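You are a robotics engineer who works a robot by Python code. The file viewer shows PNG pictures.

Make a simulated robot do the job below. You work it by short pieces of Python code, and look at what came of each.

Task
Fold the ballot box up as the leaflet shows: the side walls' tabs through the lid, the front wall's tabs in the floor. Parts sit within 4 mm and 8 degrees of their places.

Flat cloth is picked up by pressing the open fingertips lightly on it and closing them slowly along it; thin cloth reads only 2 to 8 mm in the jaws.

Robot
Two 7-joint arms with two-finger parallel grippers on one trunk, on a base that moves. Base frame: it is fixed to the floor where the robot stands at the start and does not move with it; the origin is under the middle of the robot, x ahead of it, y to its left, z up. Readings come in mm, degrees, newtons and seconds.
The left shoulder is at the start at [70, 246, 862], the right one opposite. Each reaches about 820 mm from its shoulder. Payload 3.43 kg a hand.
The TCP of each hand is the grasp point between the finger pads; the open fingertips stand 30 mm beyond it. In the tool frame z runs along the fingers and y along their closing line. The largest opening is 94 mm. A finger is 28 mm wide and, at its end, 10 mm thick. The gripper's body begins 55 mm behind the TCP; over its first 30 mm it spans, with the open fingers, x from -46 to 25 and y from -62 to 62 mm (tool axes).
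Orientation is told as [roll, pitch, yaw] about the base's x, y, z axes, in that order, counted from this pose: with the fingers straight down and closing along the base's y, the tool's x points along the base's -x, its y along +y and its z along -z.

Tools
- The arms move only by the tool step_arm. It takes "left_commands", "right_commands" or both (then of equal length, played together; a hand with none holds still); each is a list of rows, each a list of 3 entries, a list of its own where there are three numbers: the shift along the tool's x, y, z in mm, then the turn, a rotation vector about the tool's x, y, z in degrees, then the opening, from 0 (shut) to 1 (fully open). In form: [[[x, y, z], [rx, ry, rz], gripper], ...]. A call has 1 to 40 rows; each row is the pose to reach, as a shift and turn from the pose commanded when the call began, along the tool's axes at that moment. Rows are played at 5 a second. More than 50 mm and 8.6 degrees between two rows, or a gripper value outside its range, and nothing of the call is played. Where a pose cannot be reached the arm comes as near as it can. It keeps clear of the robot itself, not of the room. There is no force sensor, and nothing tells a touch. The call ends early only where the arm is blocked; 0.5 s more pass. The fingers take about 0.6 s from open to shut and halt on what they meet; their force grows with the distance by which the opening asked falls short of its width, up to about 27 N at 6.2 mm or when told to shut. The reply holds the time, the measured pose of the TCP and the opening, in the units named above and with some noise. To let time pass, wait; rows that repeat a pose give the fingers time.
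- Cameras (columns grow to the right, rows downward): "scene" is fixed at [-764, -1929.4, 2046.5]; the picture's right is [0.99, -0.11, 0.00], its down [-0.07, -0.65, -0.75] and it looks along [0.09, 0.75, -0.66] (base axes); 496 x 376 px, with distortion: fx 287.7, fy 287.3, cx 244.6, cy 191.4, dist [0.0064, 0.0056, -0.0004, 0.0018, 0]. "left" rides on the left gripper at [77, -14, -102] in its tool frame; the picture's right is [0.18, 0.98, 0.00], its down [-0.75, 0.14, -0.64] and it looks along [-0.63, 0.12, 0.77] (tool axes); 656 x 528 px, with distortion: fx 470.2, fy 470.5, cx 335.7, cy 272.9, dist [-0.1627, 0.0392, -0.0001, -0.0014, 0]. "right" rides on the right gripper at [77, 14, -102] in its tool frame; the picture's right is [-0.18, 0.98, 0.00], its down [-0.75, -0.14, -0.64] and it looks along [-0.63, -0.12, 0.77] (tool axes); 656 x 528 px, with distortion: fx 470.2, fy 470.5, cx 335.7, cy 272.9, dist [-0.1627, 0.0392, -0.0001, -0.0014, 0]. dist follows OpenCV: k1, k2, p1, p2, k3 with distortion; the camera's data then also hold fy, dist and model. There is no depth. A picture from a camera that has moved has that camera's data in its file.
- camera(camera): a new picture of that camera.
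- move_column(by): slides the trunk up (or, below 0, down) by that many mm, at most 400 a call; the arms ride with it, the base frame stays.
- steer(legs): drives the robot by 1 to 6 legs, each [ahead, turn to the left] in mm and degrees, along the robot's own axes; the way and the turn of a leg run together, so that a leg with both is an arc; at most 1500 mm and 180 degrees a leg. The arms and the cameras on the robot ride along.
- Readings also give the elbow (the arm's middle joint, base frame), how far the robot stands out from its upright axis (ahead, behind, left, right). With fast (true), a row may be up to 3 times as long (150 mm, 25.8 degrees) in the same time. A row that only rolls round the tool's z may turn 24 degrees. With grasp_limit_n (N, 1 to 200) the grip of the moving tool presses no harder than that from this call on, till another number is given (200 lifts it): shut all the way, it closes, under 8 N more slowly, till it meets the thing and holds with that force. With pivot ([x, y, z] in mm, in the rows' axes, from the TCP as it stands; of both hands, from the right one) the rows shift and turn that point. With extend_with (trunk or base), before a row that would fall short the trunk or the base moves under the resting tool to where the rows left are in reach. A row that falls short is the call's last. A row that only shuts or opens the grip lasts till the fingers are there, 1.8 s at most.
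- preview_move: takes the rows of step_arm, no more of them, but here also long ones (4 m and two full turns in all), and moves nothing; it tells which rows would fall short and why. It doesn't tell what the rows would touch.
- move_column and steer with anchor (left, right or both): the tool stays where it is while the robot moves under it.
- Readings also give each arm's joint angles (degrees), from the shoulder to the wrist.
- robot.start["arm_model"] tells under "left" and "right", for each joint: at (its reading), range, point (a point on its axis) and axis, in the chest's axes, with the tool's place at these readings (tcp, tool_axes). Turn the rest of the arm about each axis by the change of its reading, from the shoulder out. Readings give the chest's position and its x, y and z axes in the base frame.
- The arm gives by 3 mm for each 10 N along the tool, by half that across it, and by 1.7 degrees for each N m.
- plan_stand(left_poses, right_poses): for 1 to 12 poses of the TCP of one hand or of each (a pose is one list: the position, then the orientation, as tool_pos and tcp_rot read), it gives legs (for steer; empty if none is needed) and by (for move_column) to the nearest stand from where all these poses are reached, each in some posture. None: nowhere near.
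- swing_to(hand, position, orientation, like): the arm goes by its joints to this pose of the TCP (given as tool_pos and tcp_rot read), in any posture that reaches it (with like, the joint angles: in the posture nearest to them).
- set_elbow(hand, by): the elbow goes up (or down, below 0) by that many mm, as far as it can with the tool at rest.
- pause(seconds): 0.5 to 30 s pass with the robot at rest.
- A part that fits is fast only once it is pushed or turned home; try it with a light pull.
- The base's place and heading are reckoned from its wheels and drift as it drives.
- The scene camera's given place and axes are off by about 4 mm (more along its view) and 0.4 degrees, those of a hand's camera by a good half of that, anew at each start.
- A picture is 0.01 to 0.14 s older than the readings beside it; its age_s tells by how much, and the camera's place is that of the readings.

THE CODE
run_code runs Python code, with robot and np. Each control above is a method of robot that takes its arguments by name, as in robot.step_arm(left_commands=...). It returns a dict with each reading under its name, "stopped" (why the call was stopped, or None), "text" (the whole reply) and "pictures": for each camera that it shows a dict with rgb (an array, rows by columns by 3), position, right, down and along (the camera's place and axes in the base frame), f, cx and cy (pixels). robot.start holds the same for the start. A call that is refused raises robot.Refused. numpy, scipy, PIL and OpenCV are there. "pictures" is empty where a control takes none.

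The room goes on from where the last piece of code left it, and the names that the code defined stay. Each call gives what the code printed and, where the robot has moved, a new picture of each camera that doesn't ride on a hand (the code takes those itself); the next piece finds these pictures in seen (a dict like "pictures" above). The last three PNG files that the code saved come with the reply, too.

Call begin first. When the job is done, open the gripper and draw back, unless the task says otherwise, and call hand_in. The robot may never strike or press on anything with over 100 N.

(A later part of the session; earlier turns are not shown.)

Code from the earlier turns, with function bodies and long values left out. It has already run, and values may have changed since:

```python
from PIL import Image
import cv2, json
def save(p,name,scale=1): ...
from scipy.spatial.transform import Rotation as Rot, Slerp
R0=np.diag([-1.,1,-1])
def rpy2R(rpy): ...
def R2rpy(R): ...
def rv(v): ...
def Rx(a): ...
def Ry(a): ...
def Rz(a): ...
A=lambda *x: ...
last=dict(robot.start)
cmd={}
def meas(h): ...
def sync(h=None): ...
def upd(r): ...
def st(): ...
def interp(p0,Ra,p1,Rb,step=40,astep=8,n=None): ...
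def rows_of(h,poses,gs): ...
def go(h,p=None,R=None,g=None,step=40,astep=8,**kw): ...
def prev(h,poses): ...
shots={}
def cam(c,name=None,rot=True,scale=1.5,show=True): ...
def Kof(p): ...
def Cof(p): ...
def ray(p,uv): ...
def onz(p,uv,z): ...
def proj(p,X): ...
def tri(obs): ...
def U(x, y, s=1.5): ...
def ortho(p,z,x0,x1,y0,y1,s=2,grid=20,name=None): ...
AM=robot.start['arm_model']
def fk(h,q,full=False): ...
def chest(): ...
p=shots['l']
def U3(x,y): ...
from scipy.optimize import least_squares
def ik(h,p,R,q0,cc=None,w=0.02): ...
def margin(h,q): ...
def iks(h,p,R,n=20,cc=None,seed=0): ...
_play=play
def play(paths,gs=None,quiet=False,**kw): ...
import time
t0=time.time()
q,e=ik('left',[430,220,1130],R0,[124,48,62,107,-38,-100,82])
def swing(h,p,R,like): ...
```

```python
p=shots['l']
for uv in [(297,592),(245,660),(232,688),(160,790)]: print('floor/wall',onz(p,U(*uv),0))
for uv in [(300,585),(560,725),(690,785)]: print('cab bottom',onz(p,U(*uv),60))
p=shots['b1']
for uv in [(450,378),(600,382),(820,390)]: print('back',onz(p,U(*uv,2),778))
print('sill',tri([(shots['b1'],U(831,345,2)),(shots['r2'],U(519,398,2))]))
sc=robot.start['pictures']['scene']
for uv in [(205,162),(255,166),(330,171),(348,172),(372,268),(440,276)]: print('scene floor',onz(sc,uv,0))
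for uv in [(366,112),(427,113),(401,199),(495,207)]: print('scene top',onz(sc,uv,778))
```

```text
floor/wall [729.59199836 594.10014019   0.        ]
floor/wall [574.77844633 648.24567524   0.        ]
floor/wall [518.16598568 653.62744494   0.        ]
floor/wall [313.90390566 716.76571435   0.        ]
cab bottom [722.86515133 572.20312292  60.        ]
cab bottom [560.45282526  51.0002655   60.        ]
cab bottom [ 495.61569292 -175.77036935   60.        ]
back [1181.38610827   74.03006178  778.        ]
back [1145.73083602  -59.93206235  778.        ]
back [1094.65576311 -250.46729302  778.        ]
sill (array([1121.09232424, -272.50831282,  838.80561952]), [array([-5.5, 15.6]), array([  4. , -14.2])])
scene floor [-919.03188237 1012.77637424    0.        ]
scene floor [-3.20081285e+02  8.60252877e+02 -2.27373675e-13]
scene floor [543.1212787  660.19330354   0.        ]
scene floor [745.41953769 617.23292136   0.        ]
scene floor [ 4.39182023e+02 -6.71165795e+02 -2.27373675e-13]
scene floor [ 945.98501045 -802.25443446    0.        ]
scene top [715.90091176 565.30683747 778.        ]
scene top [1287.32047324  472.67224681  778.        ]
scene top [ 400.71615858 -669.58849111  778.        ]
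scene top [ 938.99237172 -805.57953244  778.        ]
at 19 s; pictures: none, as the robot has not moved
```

```python
r=upd(robot.steer(legs=[[0,22],[246,0],[0,-32.5]])); sync(); st(); print(r['text'][-400:])
cam('left','l'); cam('right','r')
```

```text
left [ 691.2  226.  1150.1] [  0.1   0.  -10.9] w 94.1 J [150.6, 46.0, 61.0, 98.1, -2.4, -129.0, 92.5] elb [497.4, 483.2, 1247.2]
right [ 610.7 -187.9 1129.4] [  0.2   0.1 -10.7] w 93.8 J [149.0, 44.9, 61.1, 100.9, -6.1, -123.1, 91.2] elb [339.3, -368.8, 1247.3]
t 24.1 base [227.9, 93.7, -10.9] chest [228.8, 90.4, 1063.4] stopped None
 [0.2, 0.1, -10.7]
right_grip_width: 93.8
right_joint angles: [149.0, 44.9, 61.1, 100.9, -6.1, -123.1, 91.2]
right_elbow: [339.3, -368.8, 1247.3]
trunk travel left (down, up): [-643.0, 197.0]
robot x, y, heading: [227.9, 93.7, -10.9]
stands out: [484.0, 272.0, 514.0, 510.0]
chest position: [228.8, 90.4, 1063.4]
chest axes: [[0.9819, -0.1893, -0.0001], [0.1893, 0.9819, 0.0003], [0.0, -0.0003, 1.0]]
at 24 s; pictures: scene, l.png, r.png
```

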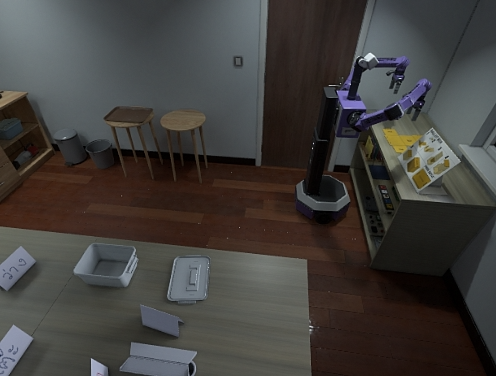

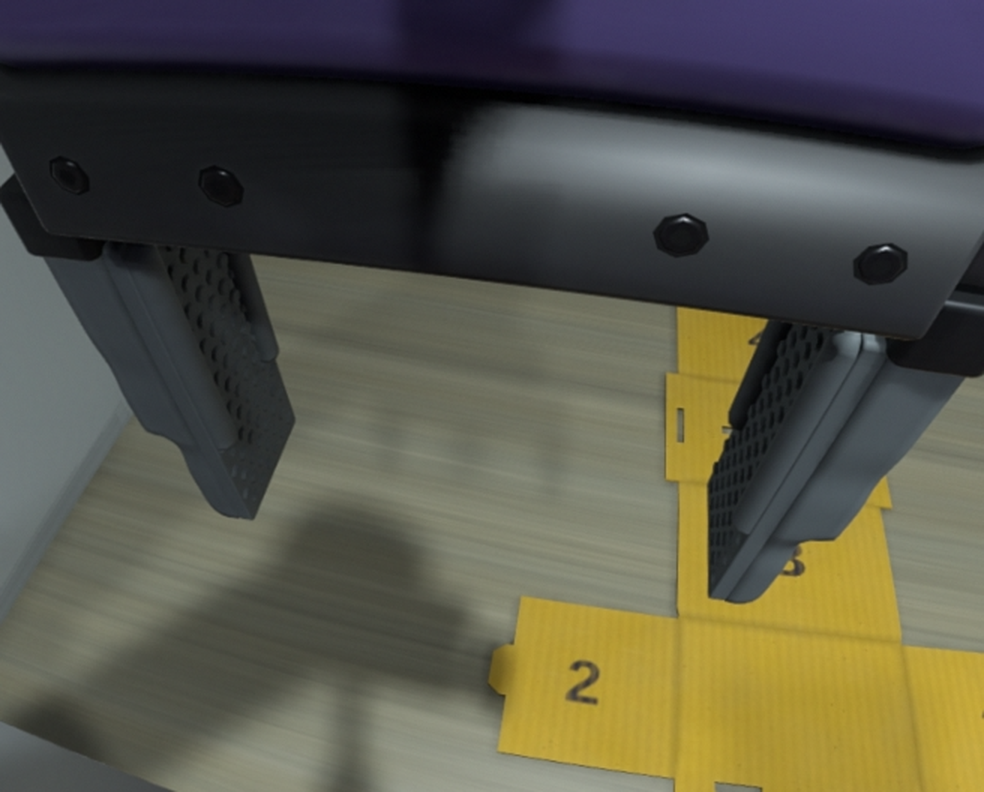

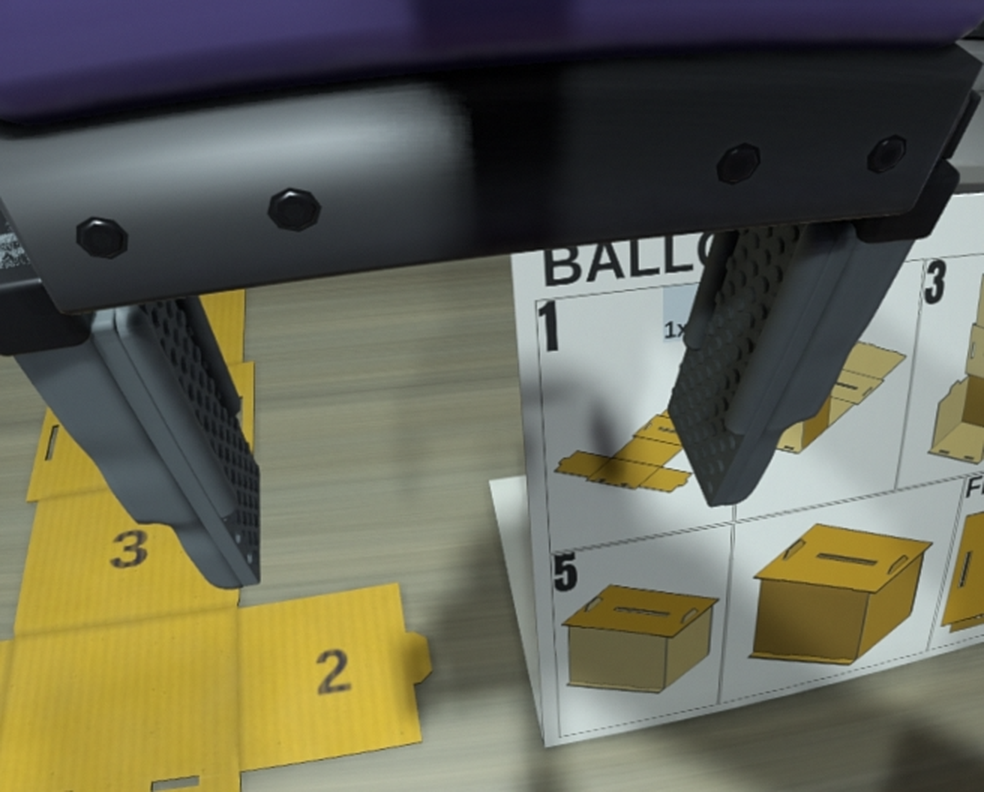

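```python
print(tri([(shots['l'],U(677,617)),(shots['r'],U(14,640))]))
print(tri([(shots['l'],U(902,645)),(shots['r'],U(238,605))]))
ZT=777.
# work frame
WO=A(720,20,ZT); WY=-10.
def W(x,y=None,z=None):
    v=A(x) if y is None else A(x,y,z)
    return WO+Rz(WY)@v
def Wi(p): return Rz(-WY)@(A(p)-WO)
def WR(pitch=0,yaw=0,roll=0): return Rz(WY)@Rz(yaw)@Ry(pitch)@Rx(roll)@R0
go('left',W(-40,150,150),WR(-10)); cam('left','c1',scale=2)
go('left',W(-70,150,70),WR(-35)); cam('left','c2',scale=2); st()
```

```text
(array([793.26826041,  90.15839771, 781.31172244]), [array([ 0. , -0.3]), array([-0. ,  0.2])])
(array([764.81793203, -69.36632624, 783.46004077]), [array([-0.1,  1.2]), array([-0.1, -1.3])])
left at [705.3 175.3 927.8] [-0.2 -9.8 -9.9] err [-1.4  0.6  0.8] [-0.2  0.2  0.1] w 94.1
left at [678.2 179.7 846.1] [  0.  -35.   -9.9] err [ 1.1 -0.2 -0.9] [-0.  -0.   0.1] w 94.1
left [678.2 179.7 846.1] [  0.  -35.   -9.9] w 94.1 J [116.6, 55.4, 50.7, 141.5, -108.6, -80.5, 120.2] elb [555.1, 509.5, 1127.6]
right [ 610.8 -187.8 1129.4] [  0.2   0.1 -10.7] w 93.8 J [148.9, 45.0, 61.1, 101.0, -6.3, -122.9, 91.2] elb [339.3, -368.8, 1247.3]
t 27.4 base [227.9, 93.7, -10.9] chest [227.5, 92.4, 1062.7] stopped None
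at 27 s; pictures: scene, c1.png, c2.png
```

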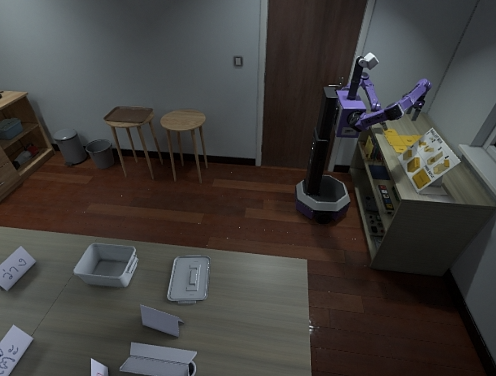

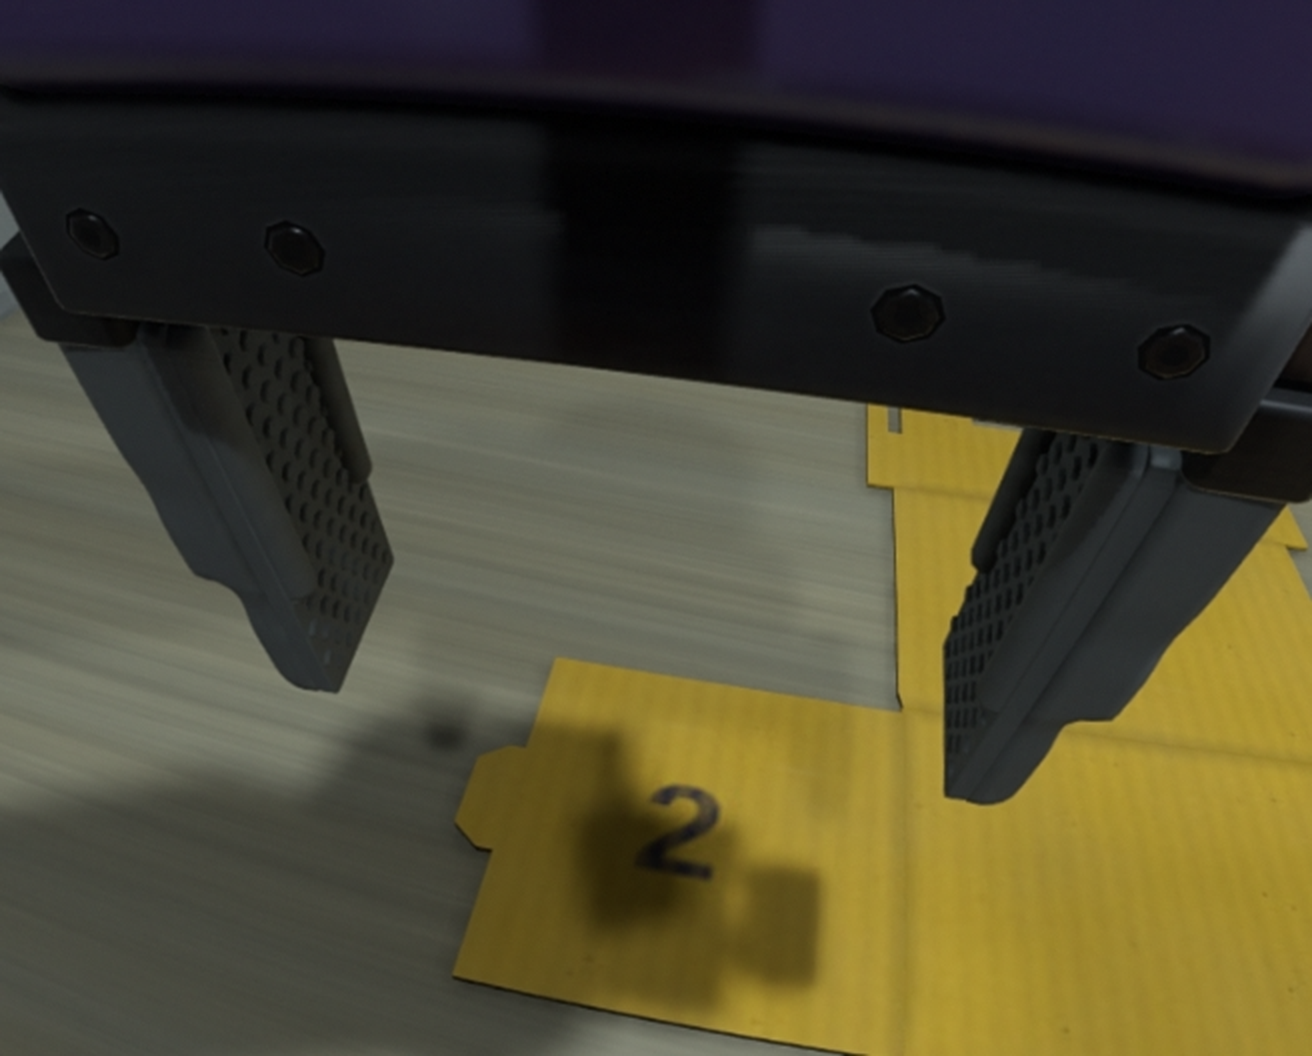

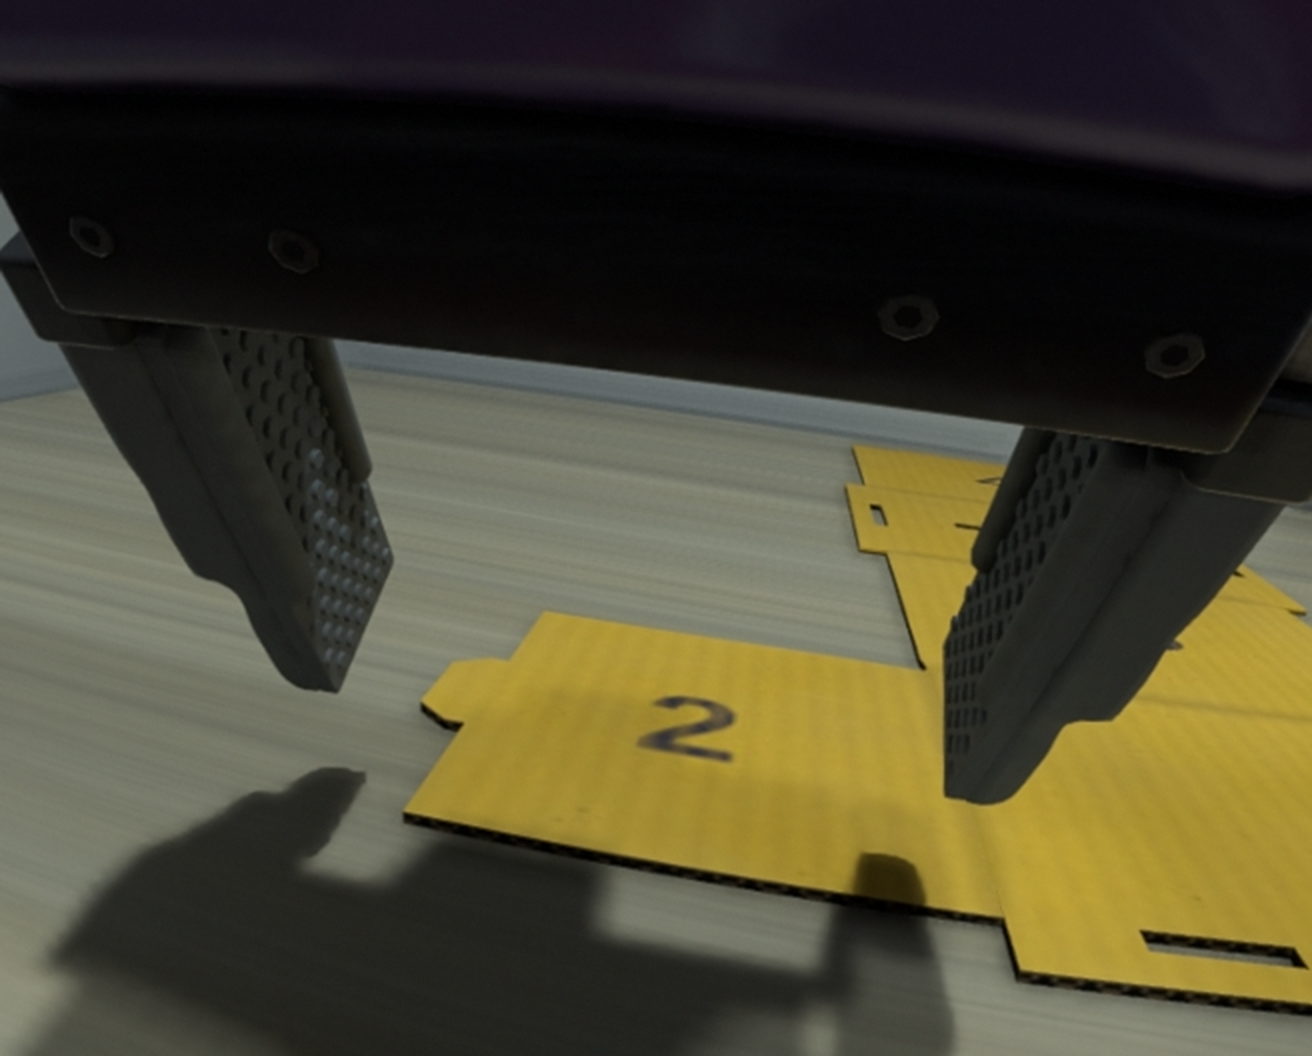

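```python
cal=[]
def shot(h,name=None,**k):
    p=cam(h,name,**k); p=dict(p); p['hand']=h; p['tp'],p['tR']=meas(h); p['w']=last[h+'_grip_width']
    if name: shots[name]=p
    return p
_cam=cam
def cam(c,name=None,rot=True,scale=1.5,show=True):
    r=robot.camera(camera=c); p=dict(r['pictures'][c]); p['hand']=c
    if name:
        shots[name]=p
        if show:
            im=Image.fromarray(p['rgb'])
            if rot and c!='scene': im=im.rotate(180)
            if scale!=1: im=im.resize((int(im.width*scale),int(im.height*scale)),Image.LANCZOS)
            im.save(name+'.png')
    return p
print(robot.camera(camera='left').keys())
cal.append(cam('left'))
for pos,R in [((-60,110,160),WR(-5,-15)),((-20,60,260),WR(8,0)),((120,70,200),WR(5,-10)),((220,60,140),WR(-5,-25)),((40,200,200),WR(0,-50)),((-60,10,150),WR(0,0))]:
    go('left',W(pos),R,quiet=True); cal.append(cam('left'))
go('left',W(-60,260,300),WR(0),quiet=True)
for pos,R in [((-60,-100,280),WR(0,0)),((-60,-100,160),WR(-5,15)),((-20,-40,260),WR(8,0)),((120,-50,200),WR(5,10)),((220,-40,140),WR(-5,25)),((20,-120,260),WR(0,40)),((-60,0,150),WR(0,0)),((-70,-80,80),WR(-30,0))]:
    go('right',W(pos),R,quiet=True); cal.append(cam('right'))
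go('right',W(-80,-100,250),WR(0),quiet=True)
st()
def sheet(ps,name,cols=4,s=0.6):
    ims=[cv2.resize(p['rgb'][::-1,::-1] if isinstance(p,dict) else p,None,fx=s,fy=s,interpolation=cv2.INTER_AREA if s<1 else cv2.INTER_CUBIC) for p in ps]
    while len(ims)%cols: ims.append(np.zeros_like(ims[0]))
    Image.fromarray(np.vstack([np.hstack(ims[i:i+cols]) for i in range(0,len(ims),cols)])).save(name+'.png')
sheet(cal,'sheet')
```

```text
dict_keys(['stopped', 'text', 'taken', 'pictures'])
left at [910.9  53.2 940.5] [ -0.7  -1.2 -29.1] err [-36.2  12.3  23.5] [1.4 3.6 5.9] w 94.1
!! ['left hand out of reach, approached as far as the arm can: row 2 (row 2: the arm is stretched; short by 7.0 mm and 1.0 degrees)']
left at [791.1 208.5 976.6] [  0.2  -0.1 -59.8] err [-3.  -1.5 -0.4] [ 0.  -0.2  0.2] w 94.1
left at [660.8  39.8 924. ] [  0.3  -0.2 -10.1] err [-1.8 -0.5 -3. ] [ 0.3 -0.2 -0.1] w 94.1
left at [ 703.1  286.  1075.8] [  0.2  -0.2 -10.1] err [-3.  -0.5 -1.2] [ 0.2 -0.2 -0.1] w 94.1
right at [ 646.4  -66.5 1057.5] [ -0.1   0.  -10.3] err [2.9 1.6 0.5] [-0.1  0.  -0.3] w 93.8
right at [848.9 -51.2 966.2] [0.4 3.2 2.8] err [-80.8   6.4  49.2] [ -0.9   8.2 -12.2] w 93.8
!! ['right hand out of reach, approached as far as the arm can: row 1 (row 1: the arm is stretched; short by 18.0 mm and 3.0 degrees)']
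left [ 703.3  285.9 1075.9] [  0.3  -0.2 -10.1] w 94.1 J [143.4, 60.9, 62.0, 108.2, -16.1, -127.1, 89.9] elb [494.4, 536.2, 1187.4]
right [ 622.2  -63.3 1024.9] [ 0.2 -0.4 -9.8] w 93.8 J [145.3, 27.2, 56.4, 108.8, -18.2, -90.5, 86.6] elb [393.3, -304.1, 1273.9]
t 51.8 base [227.9, 93.7, -10.9] chest [228.8, 92.9, 1061.8] stopped None
at 52 s; pictures: scene, sheet.png
```

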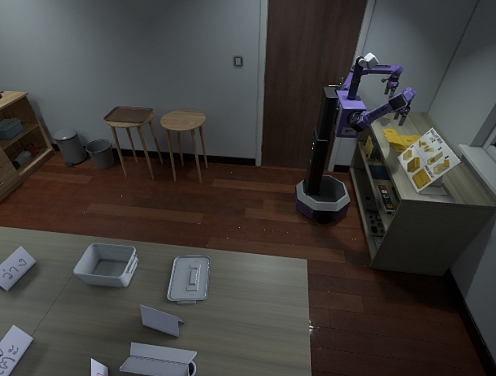

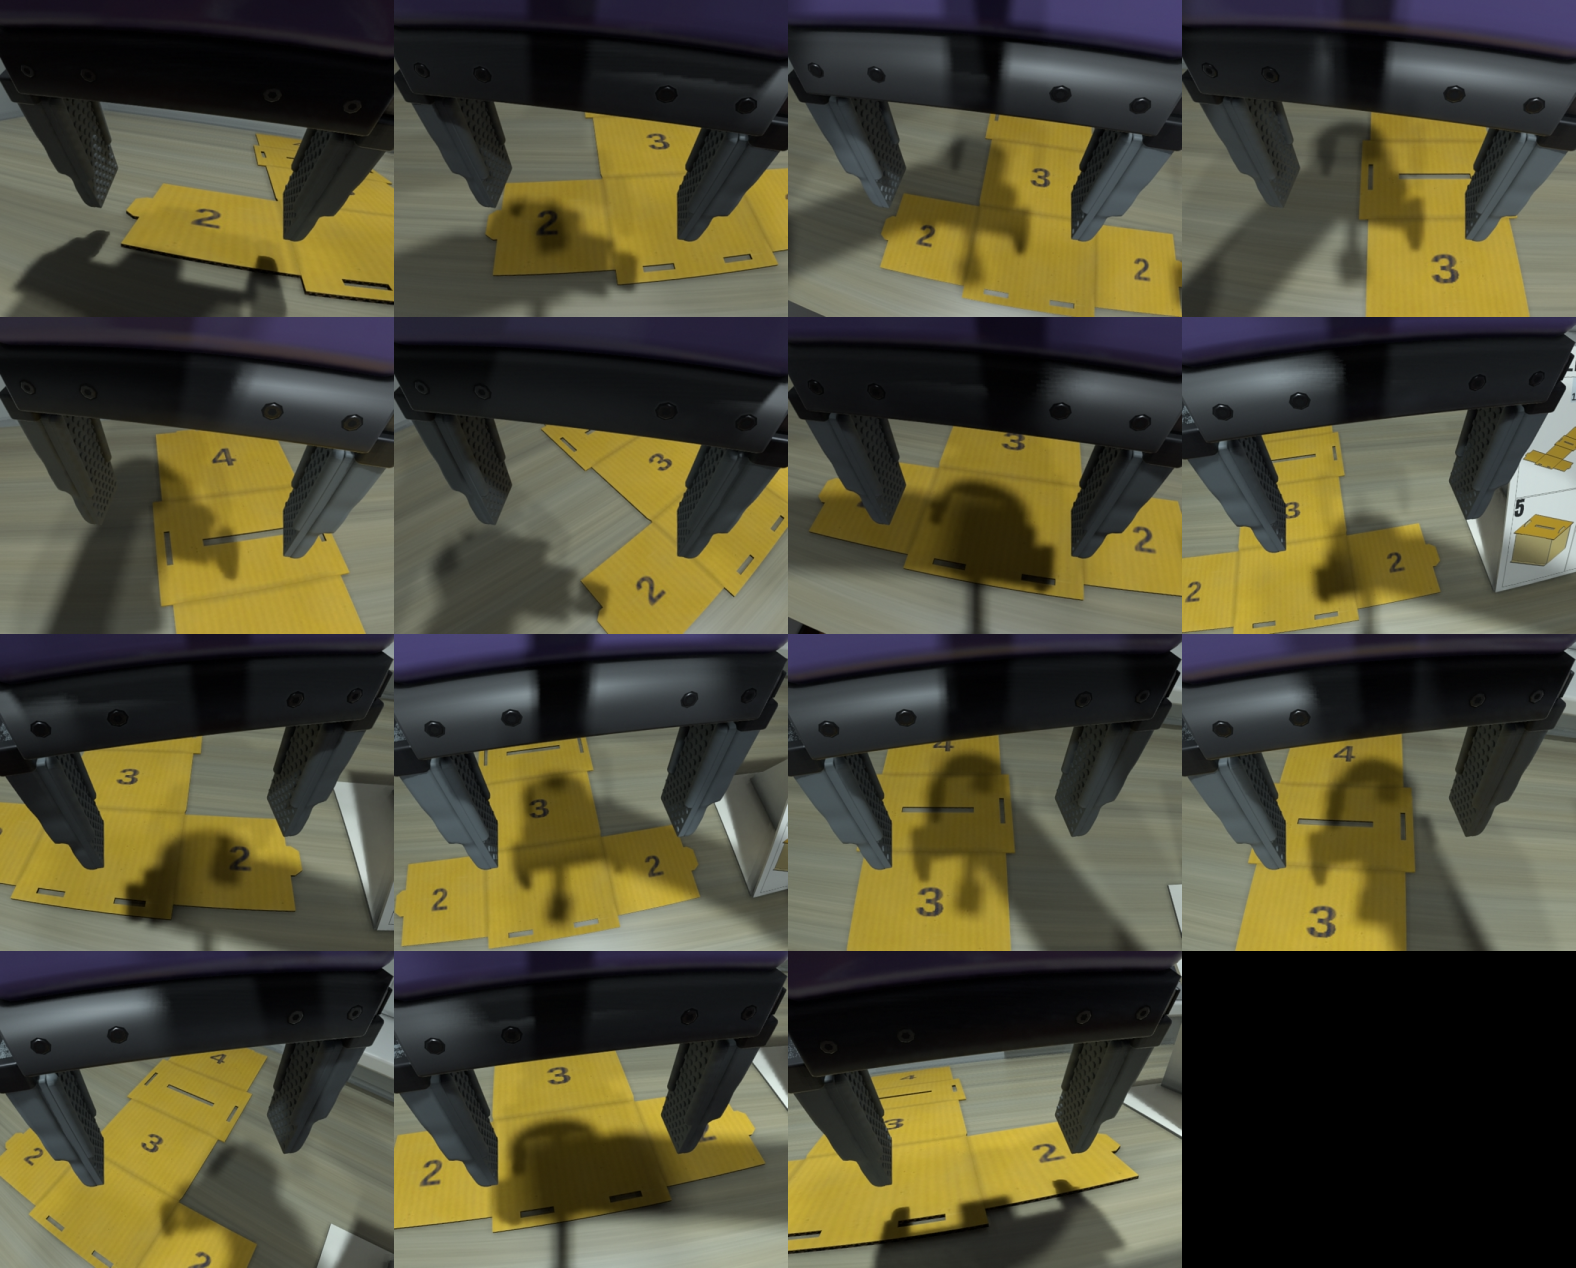

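```python
CAMT={}
for h,sg in [('left',-1),('right',1)]:
    CAMT[h]=A(77,14*sg,-102)
def projv(P,pos,C,p):
    Xc=(P-pos)@C; x=Xc[:,0]/Xc[:,2]; y=Xc[:,1]/Xc[:,2]; r2=x*x+y*y; k1,k2,p1,p2,k3=p['dist']; f=1+k1*r2+k2*r2*r2
    uv=np.stack([p['f']*(x*f+2*p1*x*y+p2*(r2+2*x*x))+p['cx'], p.get('fy',p['f'])*(y*f+p1*(r2+2*y*y)+2*p2*x*y)+p['cy']],1)
    uv[(Xc[:,2]<=5)|(r2>1.3)]=-100
    return uv
def yel(rgb):
    f=rgb.astype('f4')+3
    return cv2.GaussianBlur(((f[...,0]+f[...,1])/2-f[...,2])/((f[...,0]+f[...,1])/2+8),(0,0),0.5)
def yel2(rgb):
    f=rgb.astype('f4')
    return ((f[...,0]+f[...,1])/2-f[...,2])
# gripper masks (open): dark in all views
GM={}
for h in ['left','right']:
    mx=np.max([yel2(p['rgb']) for p in cal if p['hand']==h],0)
    m=(mx<13).astype('u1'); m=cv2.morphologyEx(m,cv2.MORPH_OPEN,np.ones((5,5))); m=cv2.morphologyEx(m,cv2.MORPH_CLOSE,np.ones((15,15)))
    m[360:]=1
    GM[h]=cv2.dilate(m,np.ones((9,9)))
sheet([np.dstack([GM[h]*120]*3)[::-1,::-1]+[p for p in cal if p['hand']==h][2]['rgb'][::-1,::-1]//2 for h in GM],'m',2,1)
G0=dict(a=120,w=80,b=106,c=2,ws=190,tc=54,tw=17,th=14,t1=6,tw2=10,hb=110,xl=222,wl=90,wb=80,wf=80,xf=330,ft=3,f0=25,f1=55,
        s0=148,s1=183,sy0=77,sy1=83,fs0=-113,fs1=-107,fy0=25,fy1=55,m0=162,m1=170,my=44)
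def segs(g):
    S=[]
    for s in (1,-1):
        o=[(-g['a'],0),(-g['a'],g['w']),(-g['b'],g['w']),(-g['b'],g['ws']),(-g['tc']-g['tw'],g['ws']),(-g['tc']-g['tw'],g['ws']+g['t1']),(-g['tc']-g['tw2'],g['ws']+g['th']),(-g['tc']+g['tw2'],g['ws']+g['th']),(-g['tc']+g['tw'],g['ws']+g['t1']),(-g['tc']+g['tw'],g['ws']),(-g['c'],g['ws']),(-g['c'],g['wb']),(g['hb'],g['wb']),(g['hb'],g['wl']),(g['xl'],g['wl']),(g['xl'],g['wf']),(g['xf'],g['wf']),(g['xf'],g['f1']),(g['xf']+g['ft'],g['f1']),(g['xf']+g['ft'],g['f0']),(g['xf'],g['f0']),(g['xf'],0)]
        polys=[o]
        for (x0,x1,y0,y1) in [(g['s0'],g['s1'],g['sy0'],g['sy1']),(g['fs0'],g['fs1'],g['fy0'],g['fy1'])]:
            polys.append([(x0,y0),(x1,y0),(x1,y1),(x0,y1),(x0,y0)])
        polys.append([(g['m1'],0),(g['m1'],g['my']),(g['m0'],g['my']),(g['m0'],0)])
        for o in polys:
            for i in range(len(o)-1):
                a_,b_=A(o[i][0],s*o[i][1],0),A(o[i+1][0],s*o[i+1][1],0)
                S.append((a_,b_) if s==1 else (b_,a_))
    return S   # material lies to the right of a->b
S0=segs(G0); samp=[]
for i,(a_,b_) in enumerate(S0):
    L=np.linalg.norm(b_-a_)
    if L<4: continue
    n=max(1,int(L/5))
    for t in (np.linspace(2.5/L,1-2.5/L,n) if n>1 else [0.5]): samp.append((i,t))
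si=np.array([s[0] for s in samp]); stt=np.array([s[1] for s in samp])
def pts(g,pose):
    S=np.array(segs(g)); a_,b_=S[si,0],S[si,1]; P=a_+(b_-a_)*stt[:,None]; d=(b_-a_)/np.linalg.norm(b_-a_,axis=1)[:,None]
    N=np.stack([-d[:,1],d[:,0],0*d[:,0]],1)
    R=Rz(pose[3])@Rx(pose[4])@Ry(pose[5]); return P@R.T+pose[:3], d@R.T, N@R.T
from scipy.ndimage import map_coordinates
def campose(p,he,ex=None):
    C=Cof(p); pos=p['position']+C@he[:3]; C=C@rv(he[3:6])
    if ex is not None: pos=pos+ex[:3]; C=rv(ex[3:6])@C
    return pos,C
def find(p,pos,C,P,D,N,rng):
    uv=projv(P,pos,C,p); t=projv(P+D,pos,C,p)-uv; t/=np.linalg.norm(t,axis=1)[:,None]+1e-9
    n=np.stack([-t[:,1],t[:,0]],1); o=projv(P+N,pos,C,p)-uv; n*=np.sign((n*o).sum(1))[:,None]
    ss=np.arange(-rng,rng+.01,0.25); Q=uv[:,None]+n[:,None]*ss[None,:,None]
    Y=map_coordinates(cv2.GaussianBlur(yel2(p['rgb']),(0,0),0.6),[Q[...,1],Q[...,0]],order=1)
    Mk=map_coordinates(GM[p['hand']],[Q[...,1],Q[...,0]],order=0,cval=1).max(1)
    g=-(Y[:,4:]-Y[:,:-4]); k=g.argmax(1); ok=(Mk==0)&(g.max(1)>7)&(k>1)&(k<g.shape[1]-2)
    off=np.zeros(len(k))
    for i in np.where(ok)[0]:
        a_=max(0,k[i]-5); b_=k[i]+6; w_=np.clip(g[i,a_:b_]-0.5*g[i,k[i]],0,None); off[i]=(w_*ss[2:-2][a_:b_]).sum()/w_.sum()
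    return ok,uv+n*off[:,None],n
keys=list(G0); keys.remove('c')
x=np.concatenate([[G0[k] for k in keys],[779,10.5,780,-10,0,0],np.zeros(12),np.zeros(6*len(cal))]); nk=len(keys)
def unpack(x):
    g=dict(G0); g.update(zip(keys,x[:nk])); return g,x[nk:nk+6],{'left':x[nk+6:nk+12],'right':x[nk+12:nk+18]},x[nk+18:].reshape(-1,6)
xinit=x.copy()
for rng in [12,8,4,3]:
    g,pose,he,ex=unpack(x); P,D,N=pts(g,pose)
    obs=[find(p,*campose(p,he[p['hand']],ex[i]),P,D,N,rng) for i,p in enumerate(cal)]
    def res(x):
        g,pose,he,ex=unpack(x); P,D,N=pts(g,pose); r=[]
        for i,p in enumerate(cal):
            ok,q,n=obs[i]; r.append(((projv(P[ok],*campose(p,he[p['hand']],ex[i]),p)-q[ok])*n[ok]).sum(1))
        r.append((ex*A(2,2,2,8,8,8)).ravel()); r.append(he['left']*A(.4,.4,.4,3,3,3)); r.append(he['right']*A(.4,.4,.4,3,3,3)); r.append((x[:nk]-xinit[:nk])*0.1); r.append(pose[4:]*3)
        return np.concatenate(r)
    s=least_squares(res,x,loss='soft_l1',f_scale=0.7,max_nfev=12); x=s.x; print(rng,len(s.fun),np.median(np.abs(s.fun)))
g,pose,he,ex=unpack(x); print({k:round(float(v),1) for k,v in g.items()}); print(np.round(pose,2)); print({k:np.round(v,2) for k,v in he.items()}); print(np.round(ex,2))
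```

```text
12 2767 0.17614938947578054
8 2872 0.0919356087948257
4 2957 0.09347935889222071
3 2984 0.09257021710537329
{'a': 122.5, 'w': 80.3, 'b': 108.6, 'c': 2.0, 'ws': 191.7, 'tc': 55.3, 'tw': 17.1, 'th': 12.9, 't1': 4.9, 'tw2': 11.0, 'hb': 111.4, 'xl': 224.2, 'wl': 92.3, 'wb': 81.7, 'wf': 81.8, 'xf': 335.4, 'ft': 2.4, 'f0': 25.0, 'f1': 55.0, 's0': 149.4, 's1': 185.7, 'sy0': 77.3, 'sy1': 83.2, 'fs0': -113.3, 'fs1': -107.5, 'fy0': 25.2, 'fy1': 55.0, 'm0': 164.5, 'm1': 172.3, 'my': 45.1}
[ 7.7923e+02  1.0010e+01  7.8167e+02 -1.0240e+01 -9.0000e-02  3.0000e-02]
{'left': array([ 0.67,  1.31,  0.1 ,  0.18, -0.01,  0.13]), 'right': array([-0.46, -1.46, -2.34, -0.05, -0.07,  0.04])}
[[ 0.14 -0.14  0.02 -0.03 -0.01 -0.09]
 [-0.19 -0.18  0.01 -0.03  0.08  0.  ]
 [ 0.27 -0.08 -0.46 -0.01 -0.02 -0.06]
 [ 0.05  0.03  0.58 -0.03 -0.03  0.03]
 [-0.21  0.12 -0.71  0.13  0.14  0.04]
 [ 0.19  0.14  0.27 -0.01 -0.14 -0.01]
 [-0.02  0.12  0.12  0.05 -0.01  0.01]
 [ 0.26 -0.05  0.05 -0.07  0.05  0.08]
 [ 0.15  0.12 -0.16  0.04 -0.01 -0.01]
 [-0.13  0.05 -0.39 -0.06  0.16  0.2 ]
 [ 0.13  0.29 -0.1   0.1   0.02 -0.11]
 [-0.02 -0.26  1.14 -0.08 -0.1  -0.06]
 [-0.22  0.16  0.48  0.09 -0.13  0.05]
 [-0.16 -0.21 -0.1   0.03 -0.02 -0.08]
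 [-0.21 -0.13 -0.15  0.04  0.08  0.03]]
at 52 s; pictures: m.png
```

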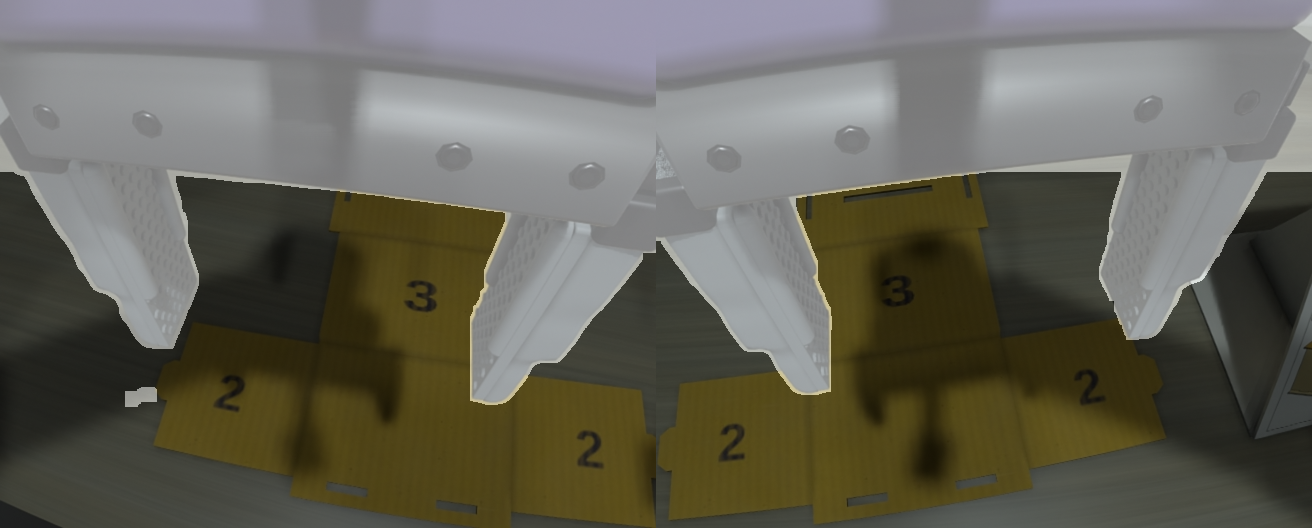

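```python
HE={k:v.copy() for k,v in he.items()}; GG=dict(g)
_cam2=cam
def cam(c,name=None,**k):
    p=_cam2(c,name,**k)
    if c in HE:
        pos,C=campose(p,HE[c]); p['position']=pos; p['right'],p['down'],p['along']=C.T
    return p
ZT=778.7
WO=A(779.0,10.0,ZT); WY=-10.24
def tipgo(h,tip,R,**k):   # tip: fingertip centre, in blank frame
    return go(h,W(tip)-R@A(0,0,30),R,**k)
def tipnow(h):
    p,R=meas(h); return Wi(p+R@A(0,0,30))
def hold(h,n=2,g=None,**k): return play({h:[cmd[h]]*n},gs=None if g is None else {h:g},quiet=True,**k)
Rr=WR(0,90)
print(prev('right',[(W(10,0,80),Rr)]))
tipgo('right',(10,0,100),Rr,g=0.85)
tipgo('right',(10,0,15),Rr,step=25); hold('right'); print(tipnow('right'))
for z in [8,6,5,4,3,2,1]:
    tipgo('right',(10,0,z),Rr,quiet=True); print(z,np.round(tipnow('right'),2),last['right_tcp_rot'],last['chest position'])
cam('right','r'); st()
```

```text
every row is in reach
right at [789.2   9.9 908.9] [-0.2  0.1 79.7] err [0.4 1.7 0.2] [-0.1 -0.2 -0.1] w 79.8
right at [789.9   9.7 822. ] [-0.3  0.2 79.6] err [ 1.1  1.5 -1.7] [-0.3 -0.3 -0.2] w 79.8
[11.13331372  1.57288906 13.300594  ]
8 [10.83  1.01  6.2 ] [-0.3, 0.2, 79.6] [228.5, 91.9, 1060.8]
6 [10.19  1.71  4.6 ] [-0.3, 0.2, 79.6] [228.4, 91.9, 1060.8]
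5 [10.29  1.73  4.3 ] [-0.3, 0.2, 79.6] [228.4, 91.9, 1060.8]
4 [10.21  1.63  4.1 ] [-0.1, 0.2, 79.6] [228.2, 91.9, 1060.9]
3 [11.   0.1  3.7] [-0.1, 0.1, 79.6] [228.0, 91.9, 1060.9]
2 [11.   0.1  3.7] [-0.1, 0.1, 79.6] [228.5, 91.5, 1061.2]
1 [11.   0.1  3.7] [-0.1, 0.1, 79.6] [228.5, 91.5, 1061.2]
left [ 702.7  285.9 1076.1] [  0.3  -0.2 -10.1] w 94.1 J [143.5, 60.8, 62.0, 108.1, -15.9, -127.2, 90.0] elb [493.2, 535.9, 1185.7]
right [789.8   8.2 812.4] [-0.1  0.1 79.6] w 79.7 J [95.2, 1.9, 70.2, 60.4, -48.8, -90.4, -8.0] elb [538.6, -199.5, 1076.7]
t 59.7 base [227.9, 93.7, -10.9] chest [228.5, 91.5, 1061.2] stopped None
at 60 s; pictures: scene, r.png
```

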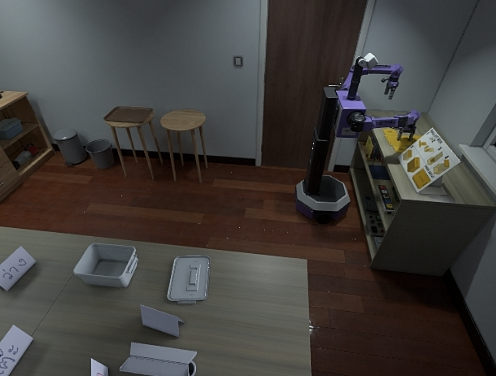

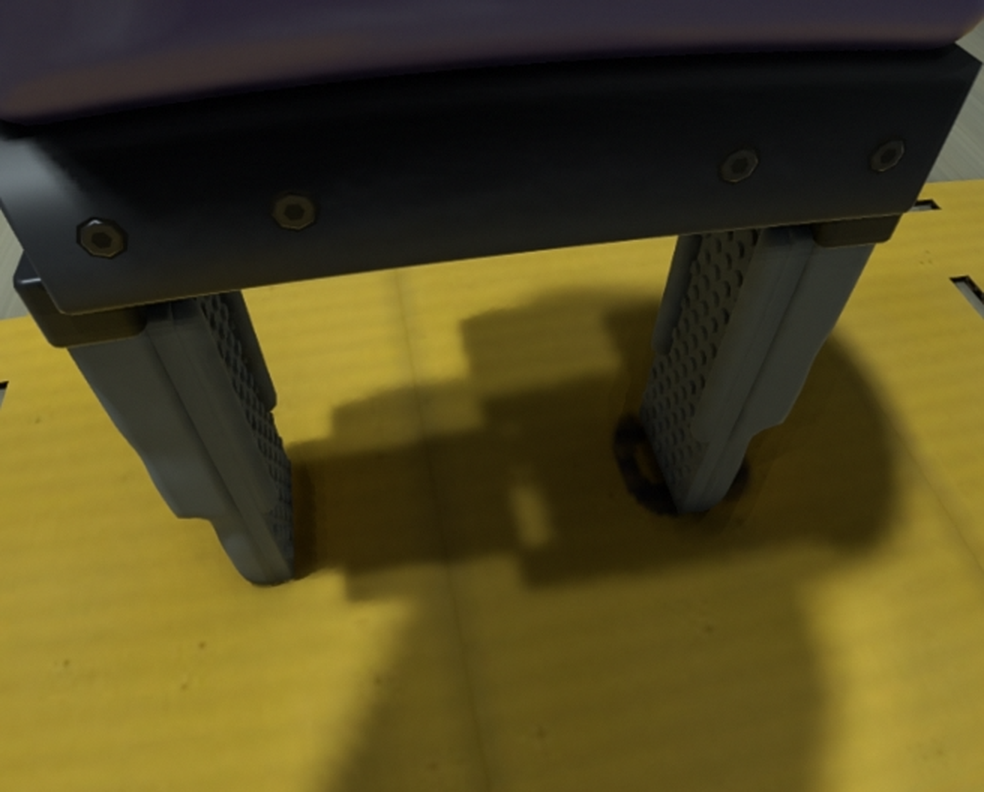

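```python
tipgo('right',(10,0,0.5),Rr,quiet=True)
tipgo('right',(10,70,0.5),Rr,step=5); print(tipnow('right'))
tipgo('right',(10,70,40),Rr,step=15,quiet=True)
tipgo('right',(-60,20,200),WR(0,0),g=1.0,quiet=True); hold('right')
pr_=cam('right','r'); pl_=cam('left','l')
def fitflat(ps,init):
    xx=A(init)
    for rng in [14,8,4,3]:
        po=lambda v: A(v[0],v[1],ZT+3,v[2],0,0)
        P,D,N=pts(GG,po(xx)); obs=[find(p,p['position'],Cof(p),P,D,N,rng) for p in ps]
        def res(v):
            P,D,N=pts(GG,po(v)); return np.concatenate([((projv(P[ok],p['position'],Cof(p),p)-q[ok])*n[ok]).sum(1) for p,(ok,q,n) in zip(ps,obs)])
        s=least_squares(res,xx,loss='soft_l1',f_scale=0.7); xx=s.x
    print('fit',np.round(xx,2),len(s.fun),np.median(np.abs(s.fun))); return xx
o=W(0.2,70,0)
v=fitflat([pr_],[o[0],o[1],WY]); v=fitflat([pl_],v); v=fitflat([pr_,pl_],v)
```

```text
right at [789.8   8.2 812.4] [-0.1  0.1 79.6] err [ 1.  -0.   3.2] [-0.1 -0.1 -0.2] w 79.7
right at [801.7  75.8 813.8] [-0.1  0.2 79.6] err [ 0.4 -1.3  4.6] [-0.2 -0.1 -0.2] w 79.8
[10.69311158 68.68247503  5.10022846]
fit [790.05  67.51 -11.54] 195 0.1275305630179395
fit [789.75  66.14 -11.59] 166 0.1013178675136786
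fit [789.98  66.92 -11.54] 361 0.4197174505680995
at 69 s; pictures: scene, r.png, l.png
```

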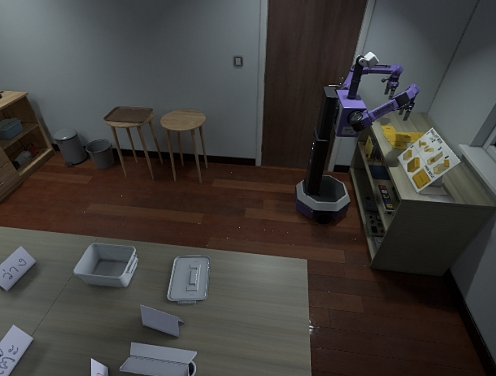

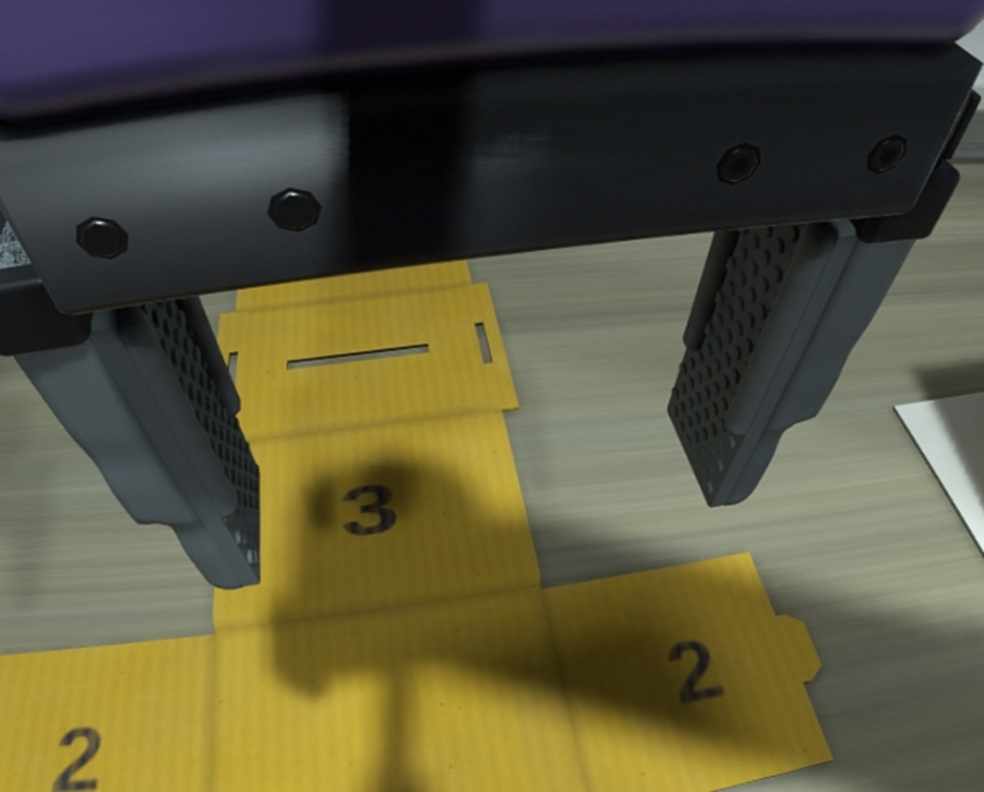

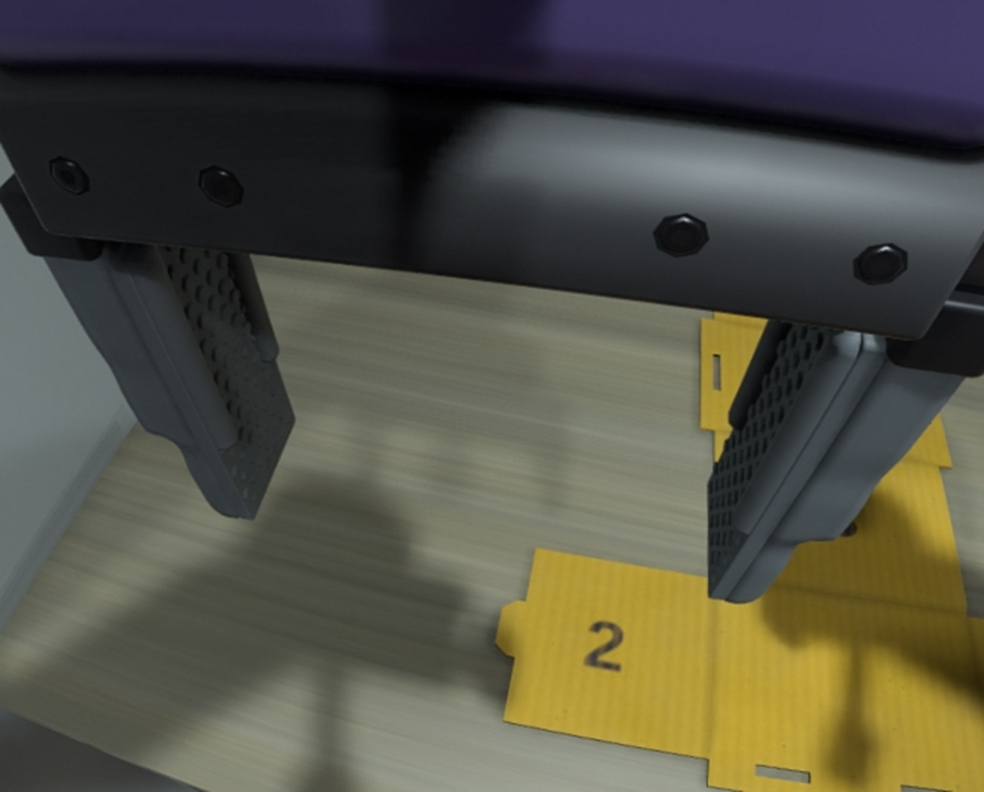

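```python
def setB(v):
    global WO,WY
    WY=float(v[2]); WO=A(v[0],v[1],ZT)+Rz(WY)@A(-0.2,0,0)
setB(v)
Rl=WR(0,-90)
q,e=ik('left',W(-55,207,40),Rl,last['left_joint angles']); print(np.round(q),e)
tipgo('left',(-55,207,100),Rl,g=0.55,quiet=True)
tipgo('left',(-55,207,12),Rl,step=25); hold('left'); print(tipnow('left'))
def draw(p,lines,name,scale=2,crop=None,col=(255,0,0)):
    im=cv2.resize(p['rgb'],None,fx=scale,fy=scale,interpolation=cv2.INTER_CUBIC)
    for L in lines:
        c=col
        if isinstance(L,tuple): L,c=L
        L=np.array(L,float); P=np.vstack([np.linspace(L[i],L[i+1],8) for i in range(len(L)-1)]) if len(L)>1 else L
        uv=projv(P,p['position'],Cof(p),p); ok=uv[:,0]>-99; uv=(uv+0.5)*scale-0.5
        for i in range(len(uv)-1):
            if ok[i] and ok[i+1]: cv2.line(im,tuple((uv[i]*16).astype(int)),tuple((uv[i+1]*16).astype(int)),c,1,cv2.LINE_AA,4)
    if p.get('hand')!='scene': im=im[::-1,::-1]
    if crop: im=im[int(crop[1]*scale):int(crop[3]*scale),int(crop[0]*scale):int(crop[2]*scale)]
    if name: Image.fromarray(np.ascontiguousarray(im)).save(name+'.png')
    return im
def fingerlines(h):
    p,R=meas(h); w=last[h+'_grip_width']/2; out=[]
    for s in (1,-1):
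        out.append(([p+R@A(x,s*w,z) for x,z in [(14,0),(14,30),(-14,30),(-14,0)]],(0,255,0)))
        out.append(([p+R@A(14,s*y,z) for y,z in [(w,30),(w+10,30),(w+10,0)]],(0,255,255)))
    return out
def flatlines(): return [[W(a_+A(0.2,0,3)),W(b_+A(0.2,0,3))] for a_,b_ in segs(GG)]
p=cam('left','l',show=False); draw(p,flatlines()+fingerlines('left'),'l',3,(120,200,560,528)); st()
```

```text
[102.  59.  66. 102. -60. -90. -23.] 0.025899622140340296
left at [776.3 282.1 820.3] [   0.4    0.3 -101.6] err [-1.   1.3 -0.4] [ 0.2 -0.5 -0.1] w 51.1
[-56.18053992 208.42221216  11.5011423 ]
left [776.2 282.3 820.2] [   0.4    0.3 -101.6] w 51.1 J [96.3, 60.7, 74.1, 102.8, -61.2, -94.8, -20.4] elb [550.7, 523.9, 1072.6]
right [ 723.6   42.6 1007.5] [ -0.3  -0.2 -10.2] w 93.8 J [128.0, 2.3, 63.4, 74.7, -17.3, -97.2, 88.5] elb [485.2, -193.8, 1231.9]
t 73.6 base [227.9, 93.7, -10.9] chest [228.3, 91.1, 1062.0] stopped None
at 74 s; pictures: scene, l.png
```

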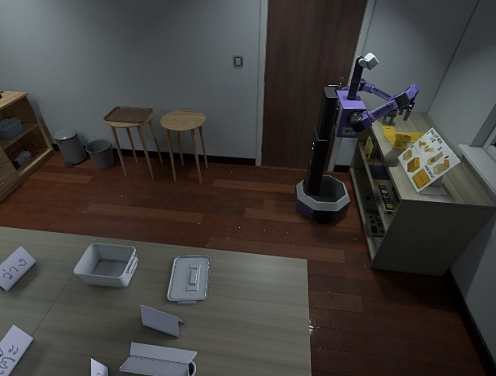

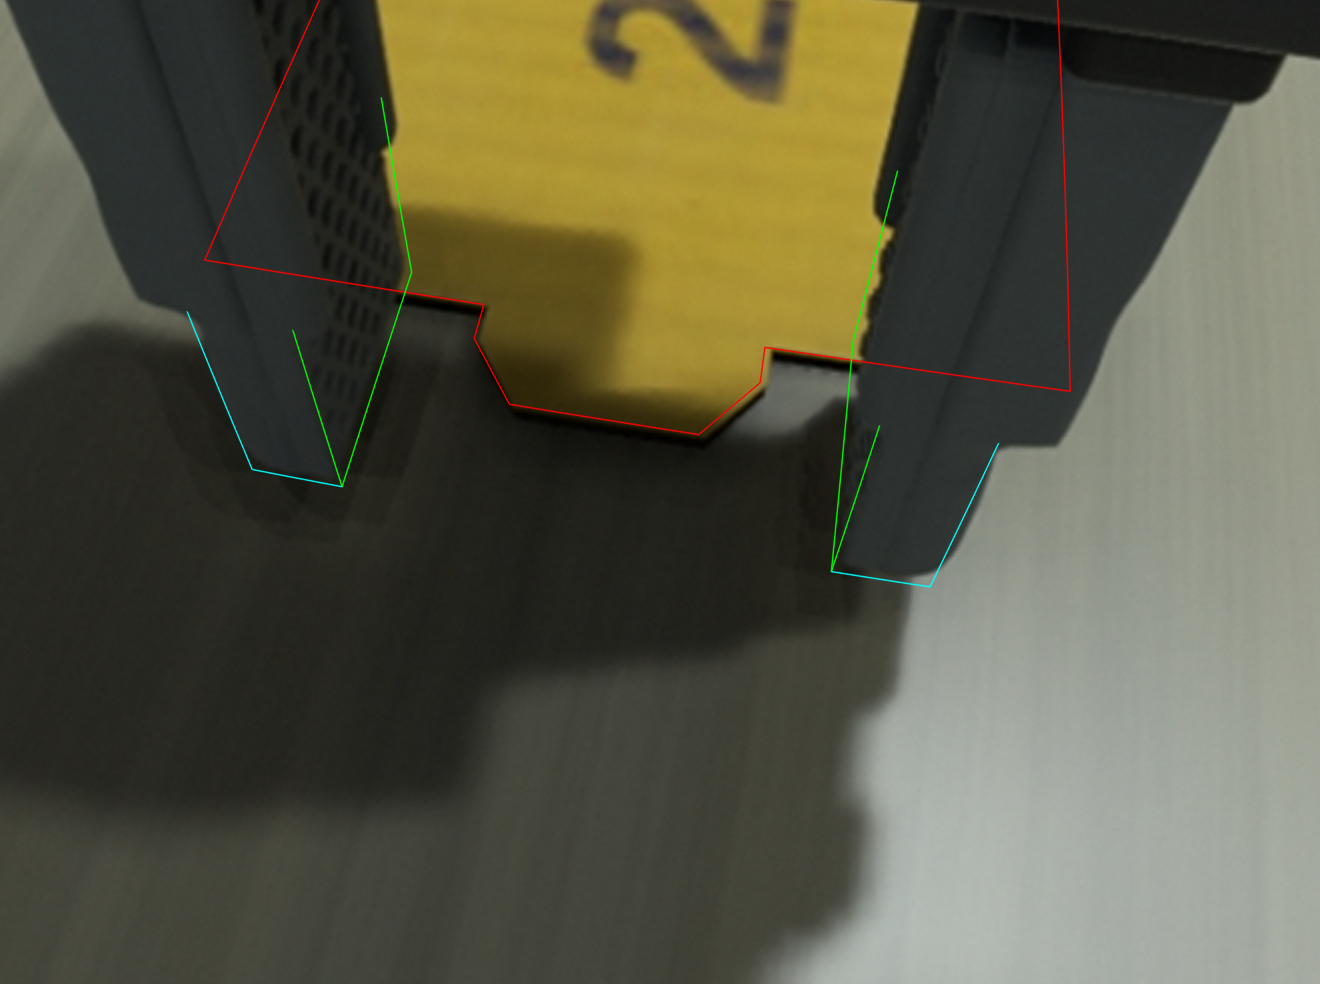

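```python
def BR(R): return Rz(WY)@R   # blank-frame rotation -> base
Rl=BR(Rx(2)@Rz(-90)@R0)
off=A(0,0,0)
for z in [6,4,3,2,1,0,-1]:
    tipgo('left',(-54.5,206.5,z),Rl,quiet=True); print(z,np.round(tipnow('left'),2),last['left_tcp_rot'])
p=cam('left','l',show=False); draw(p,flatlines()+fingerlines('left'),'l',3,(120,200,560,528)); 
```

```text
6 [-54.28 207.65   5.02] [0.0, 2.3, -101.6]
4 [-55.99 207.51   3.22] [0.0, 2.3, -101.6]
3 [-56.11 207.59   3.12] [0.0, 2.3, -101.6]
2 [-54.73 207.36   3.22] [0.0, 2.3, -101.6]
1 [-55.16 207.47   2.62] [0.0, 2.3, -101.6]
0 [-55.26 207.45   2.62] [0.0, 2.3, -101.6]
left at [777.  280.1 811.2] [-1.000e-01  2.200e+00 -1.016e+02] err [-0.5  0.9  3.5] [ 0.2  0.1 -0.1] w 51.2
-1 [-55.22 207.42   2.52] [-0.1, 2.2, -101.6]
at 77 s; pictures: scene, l.png
```

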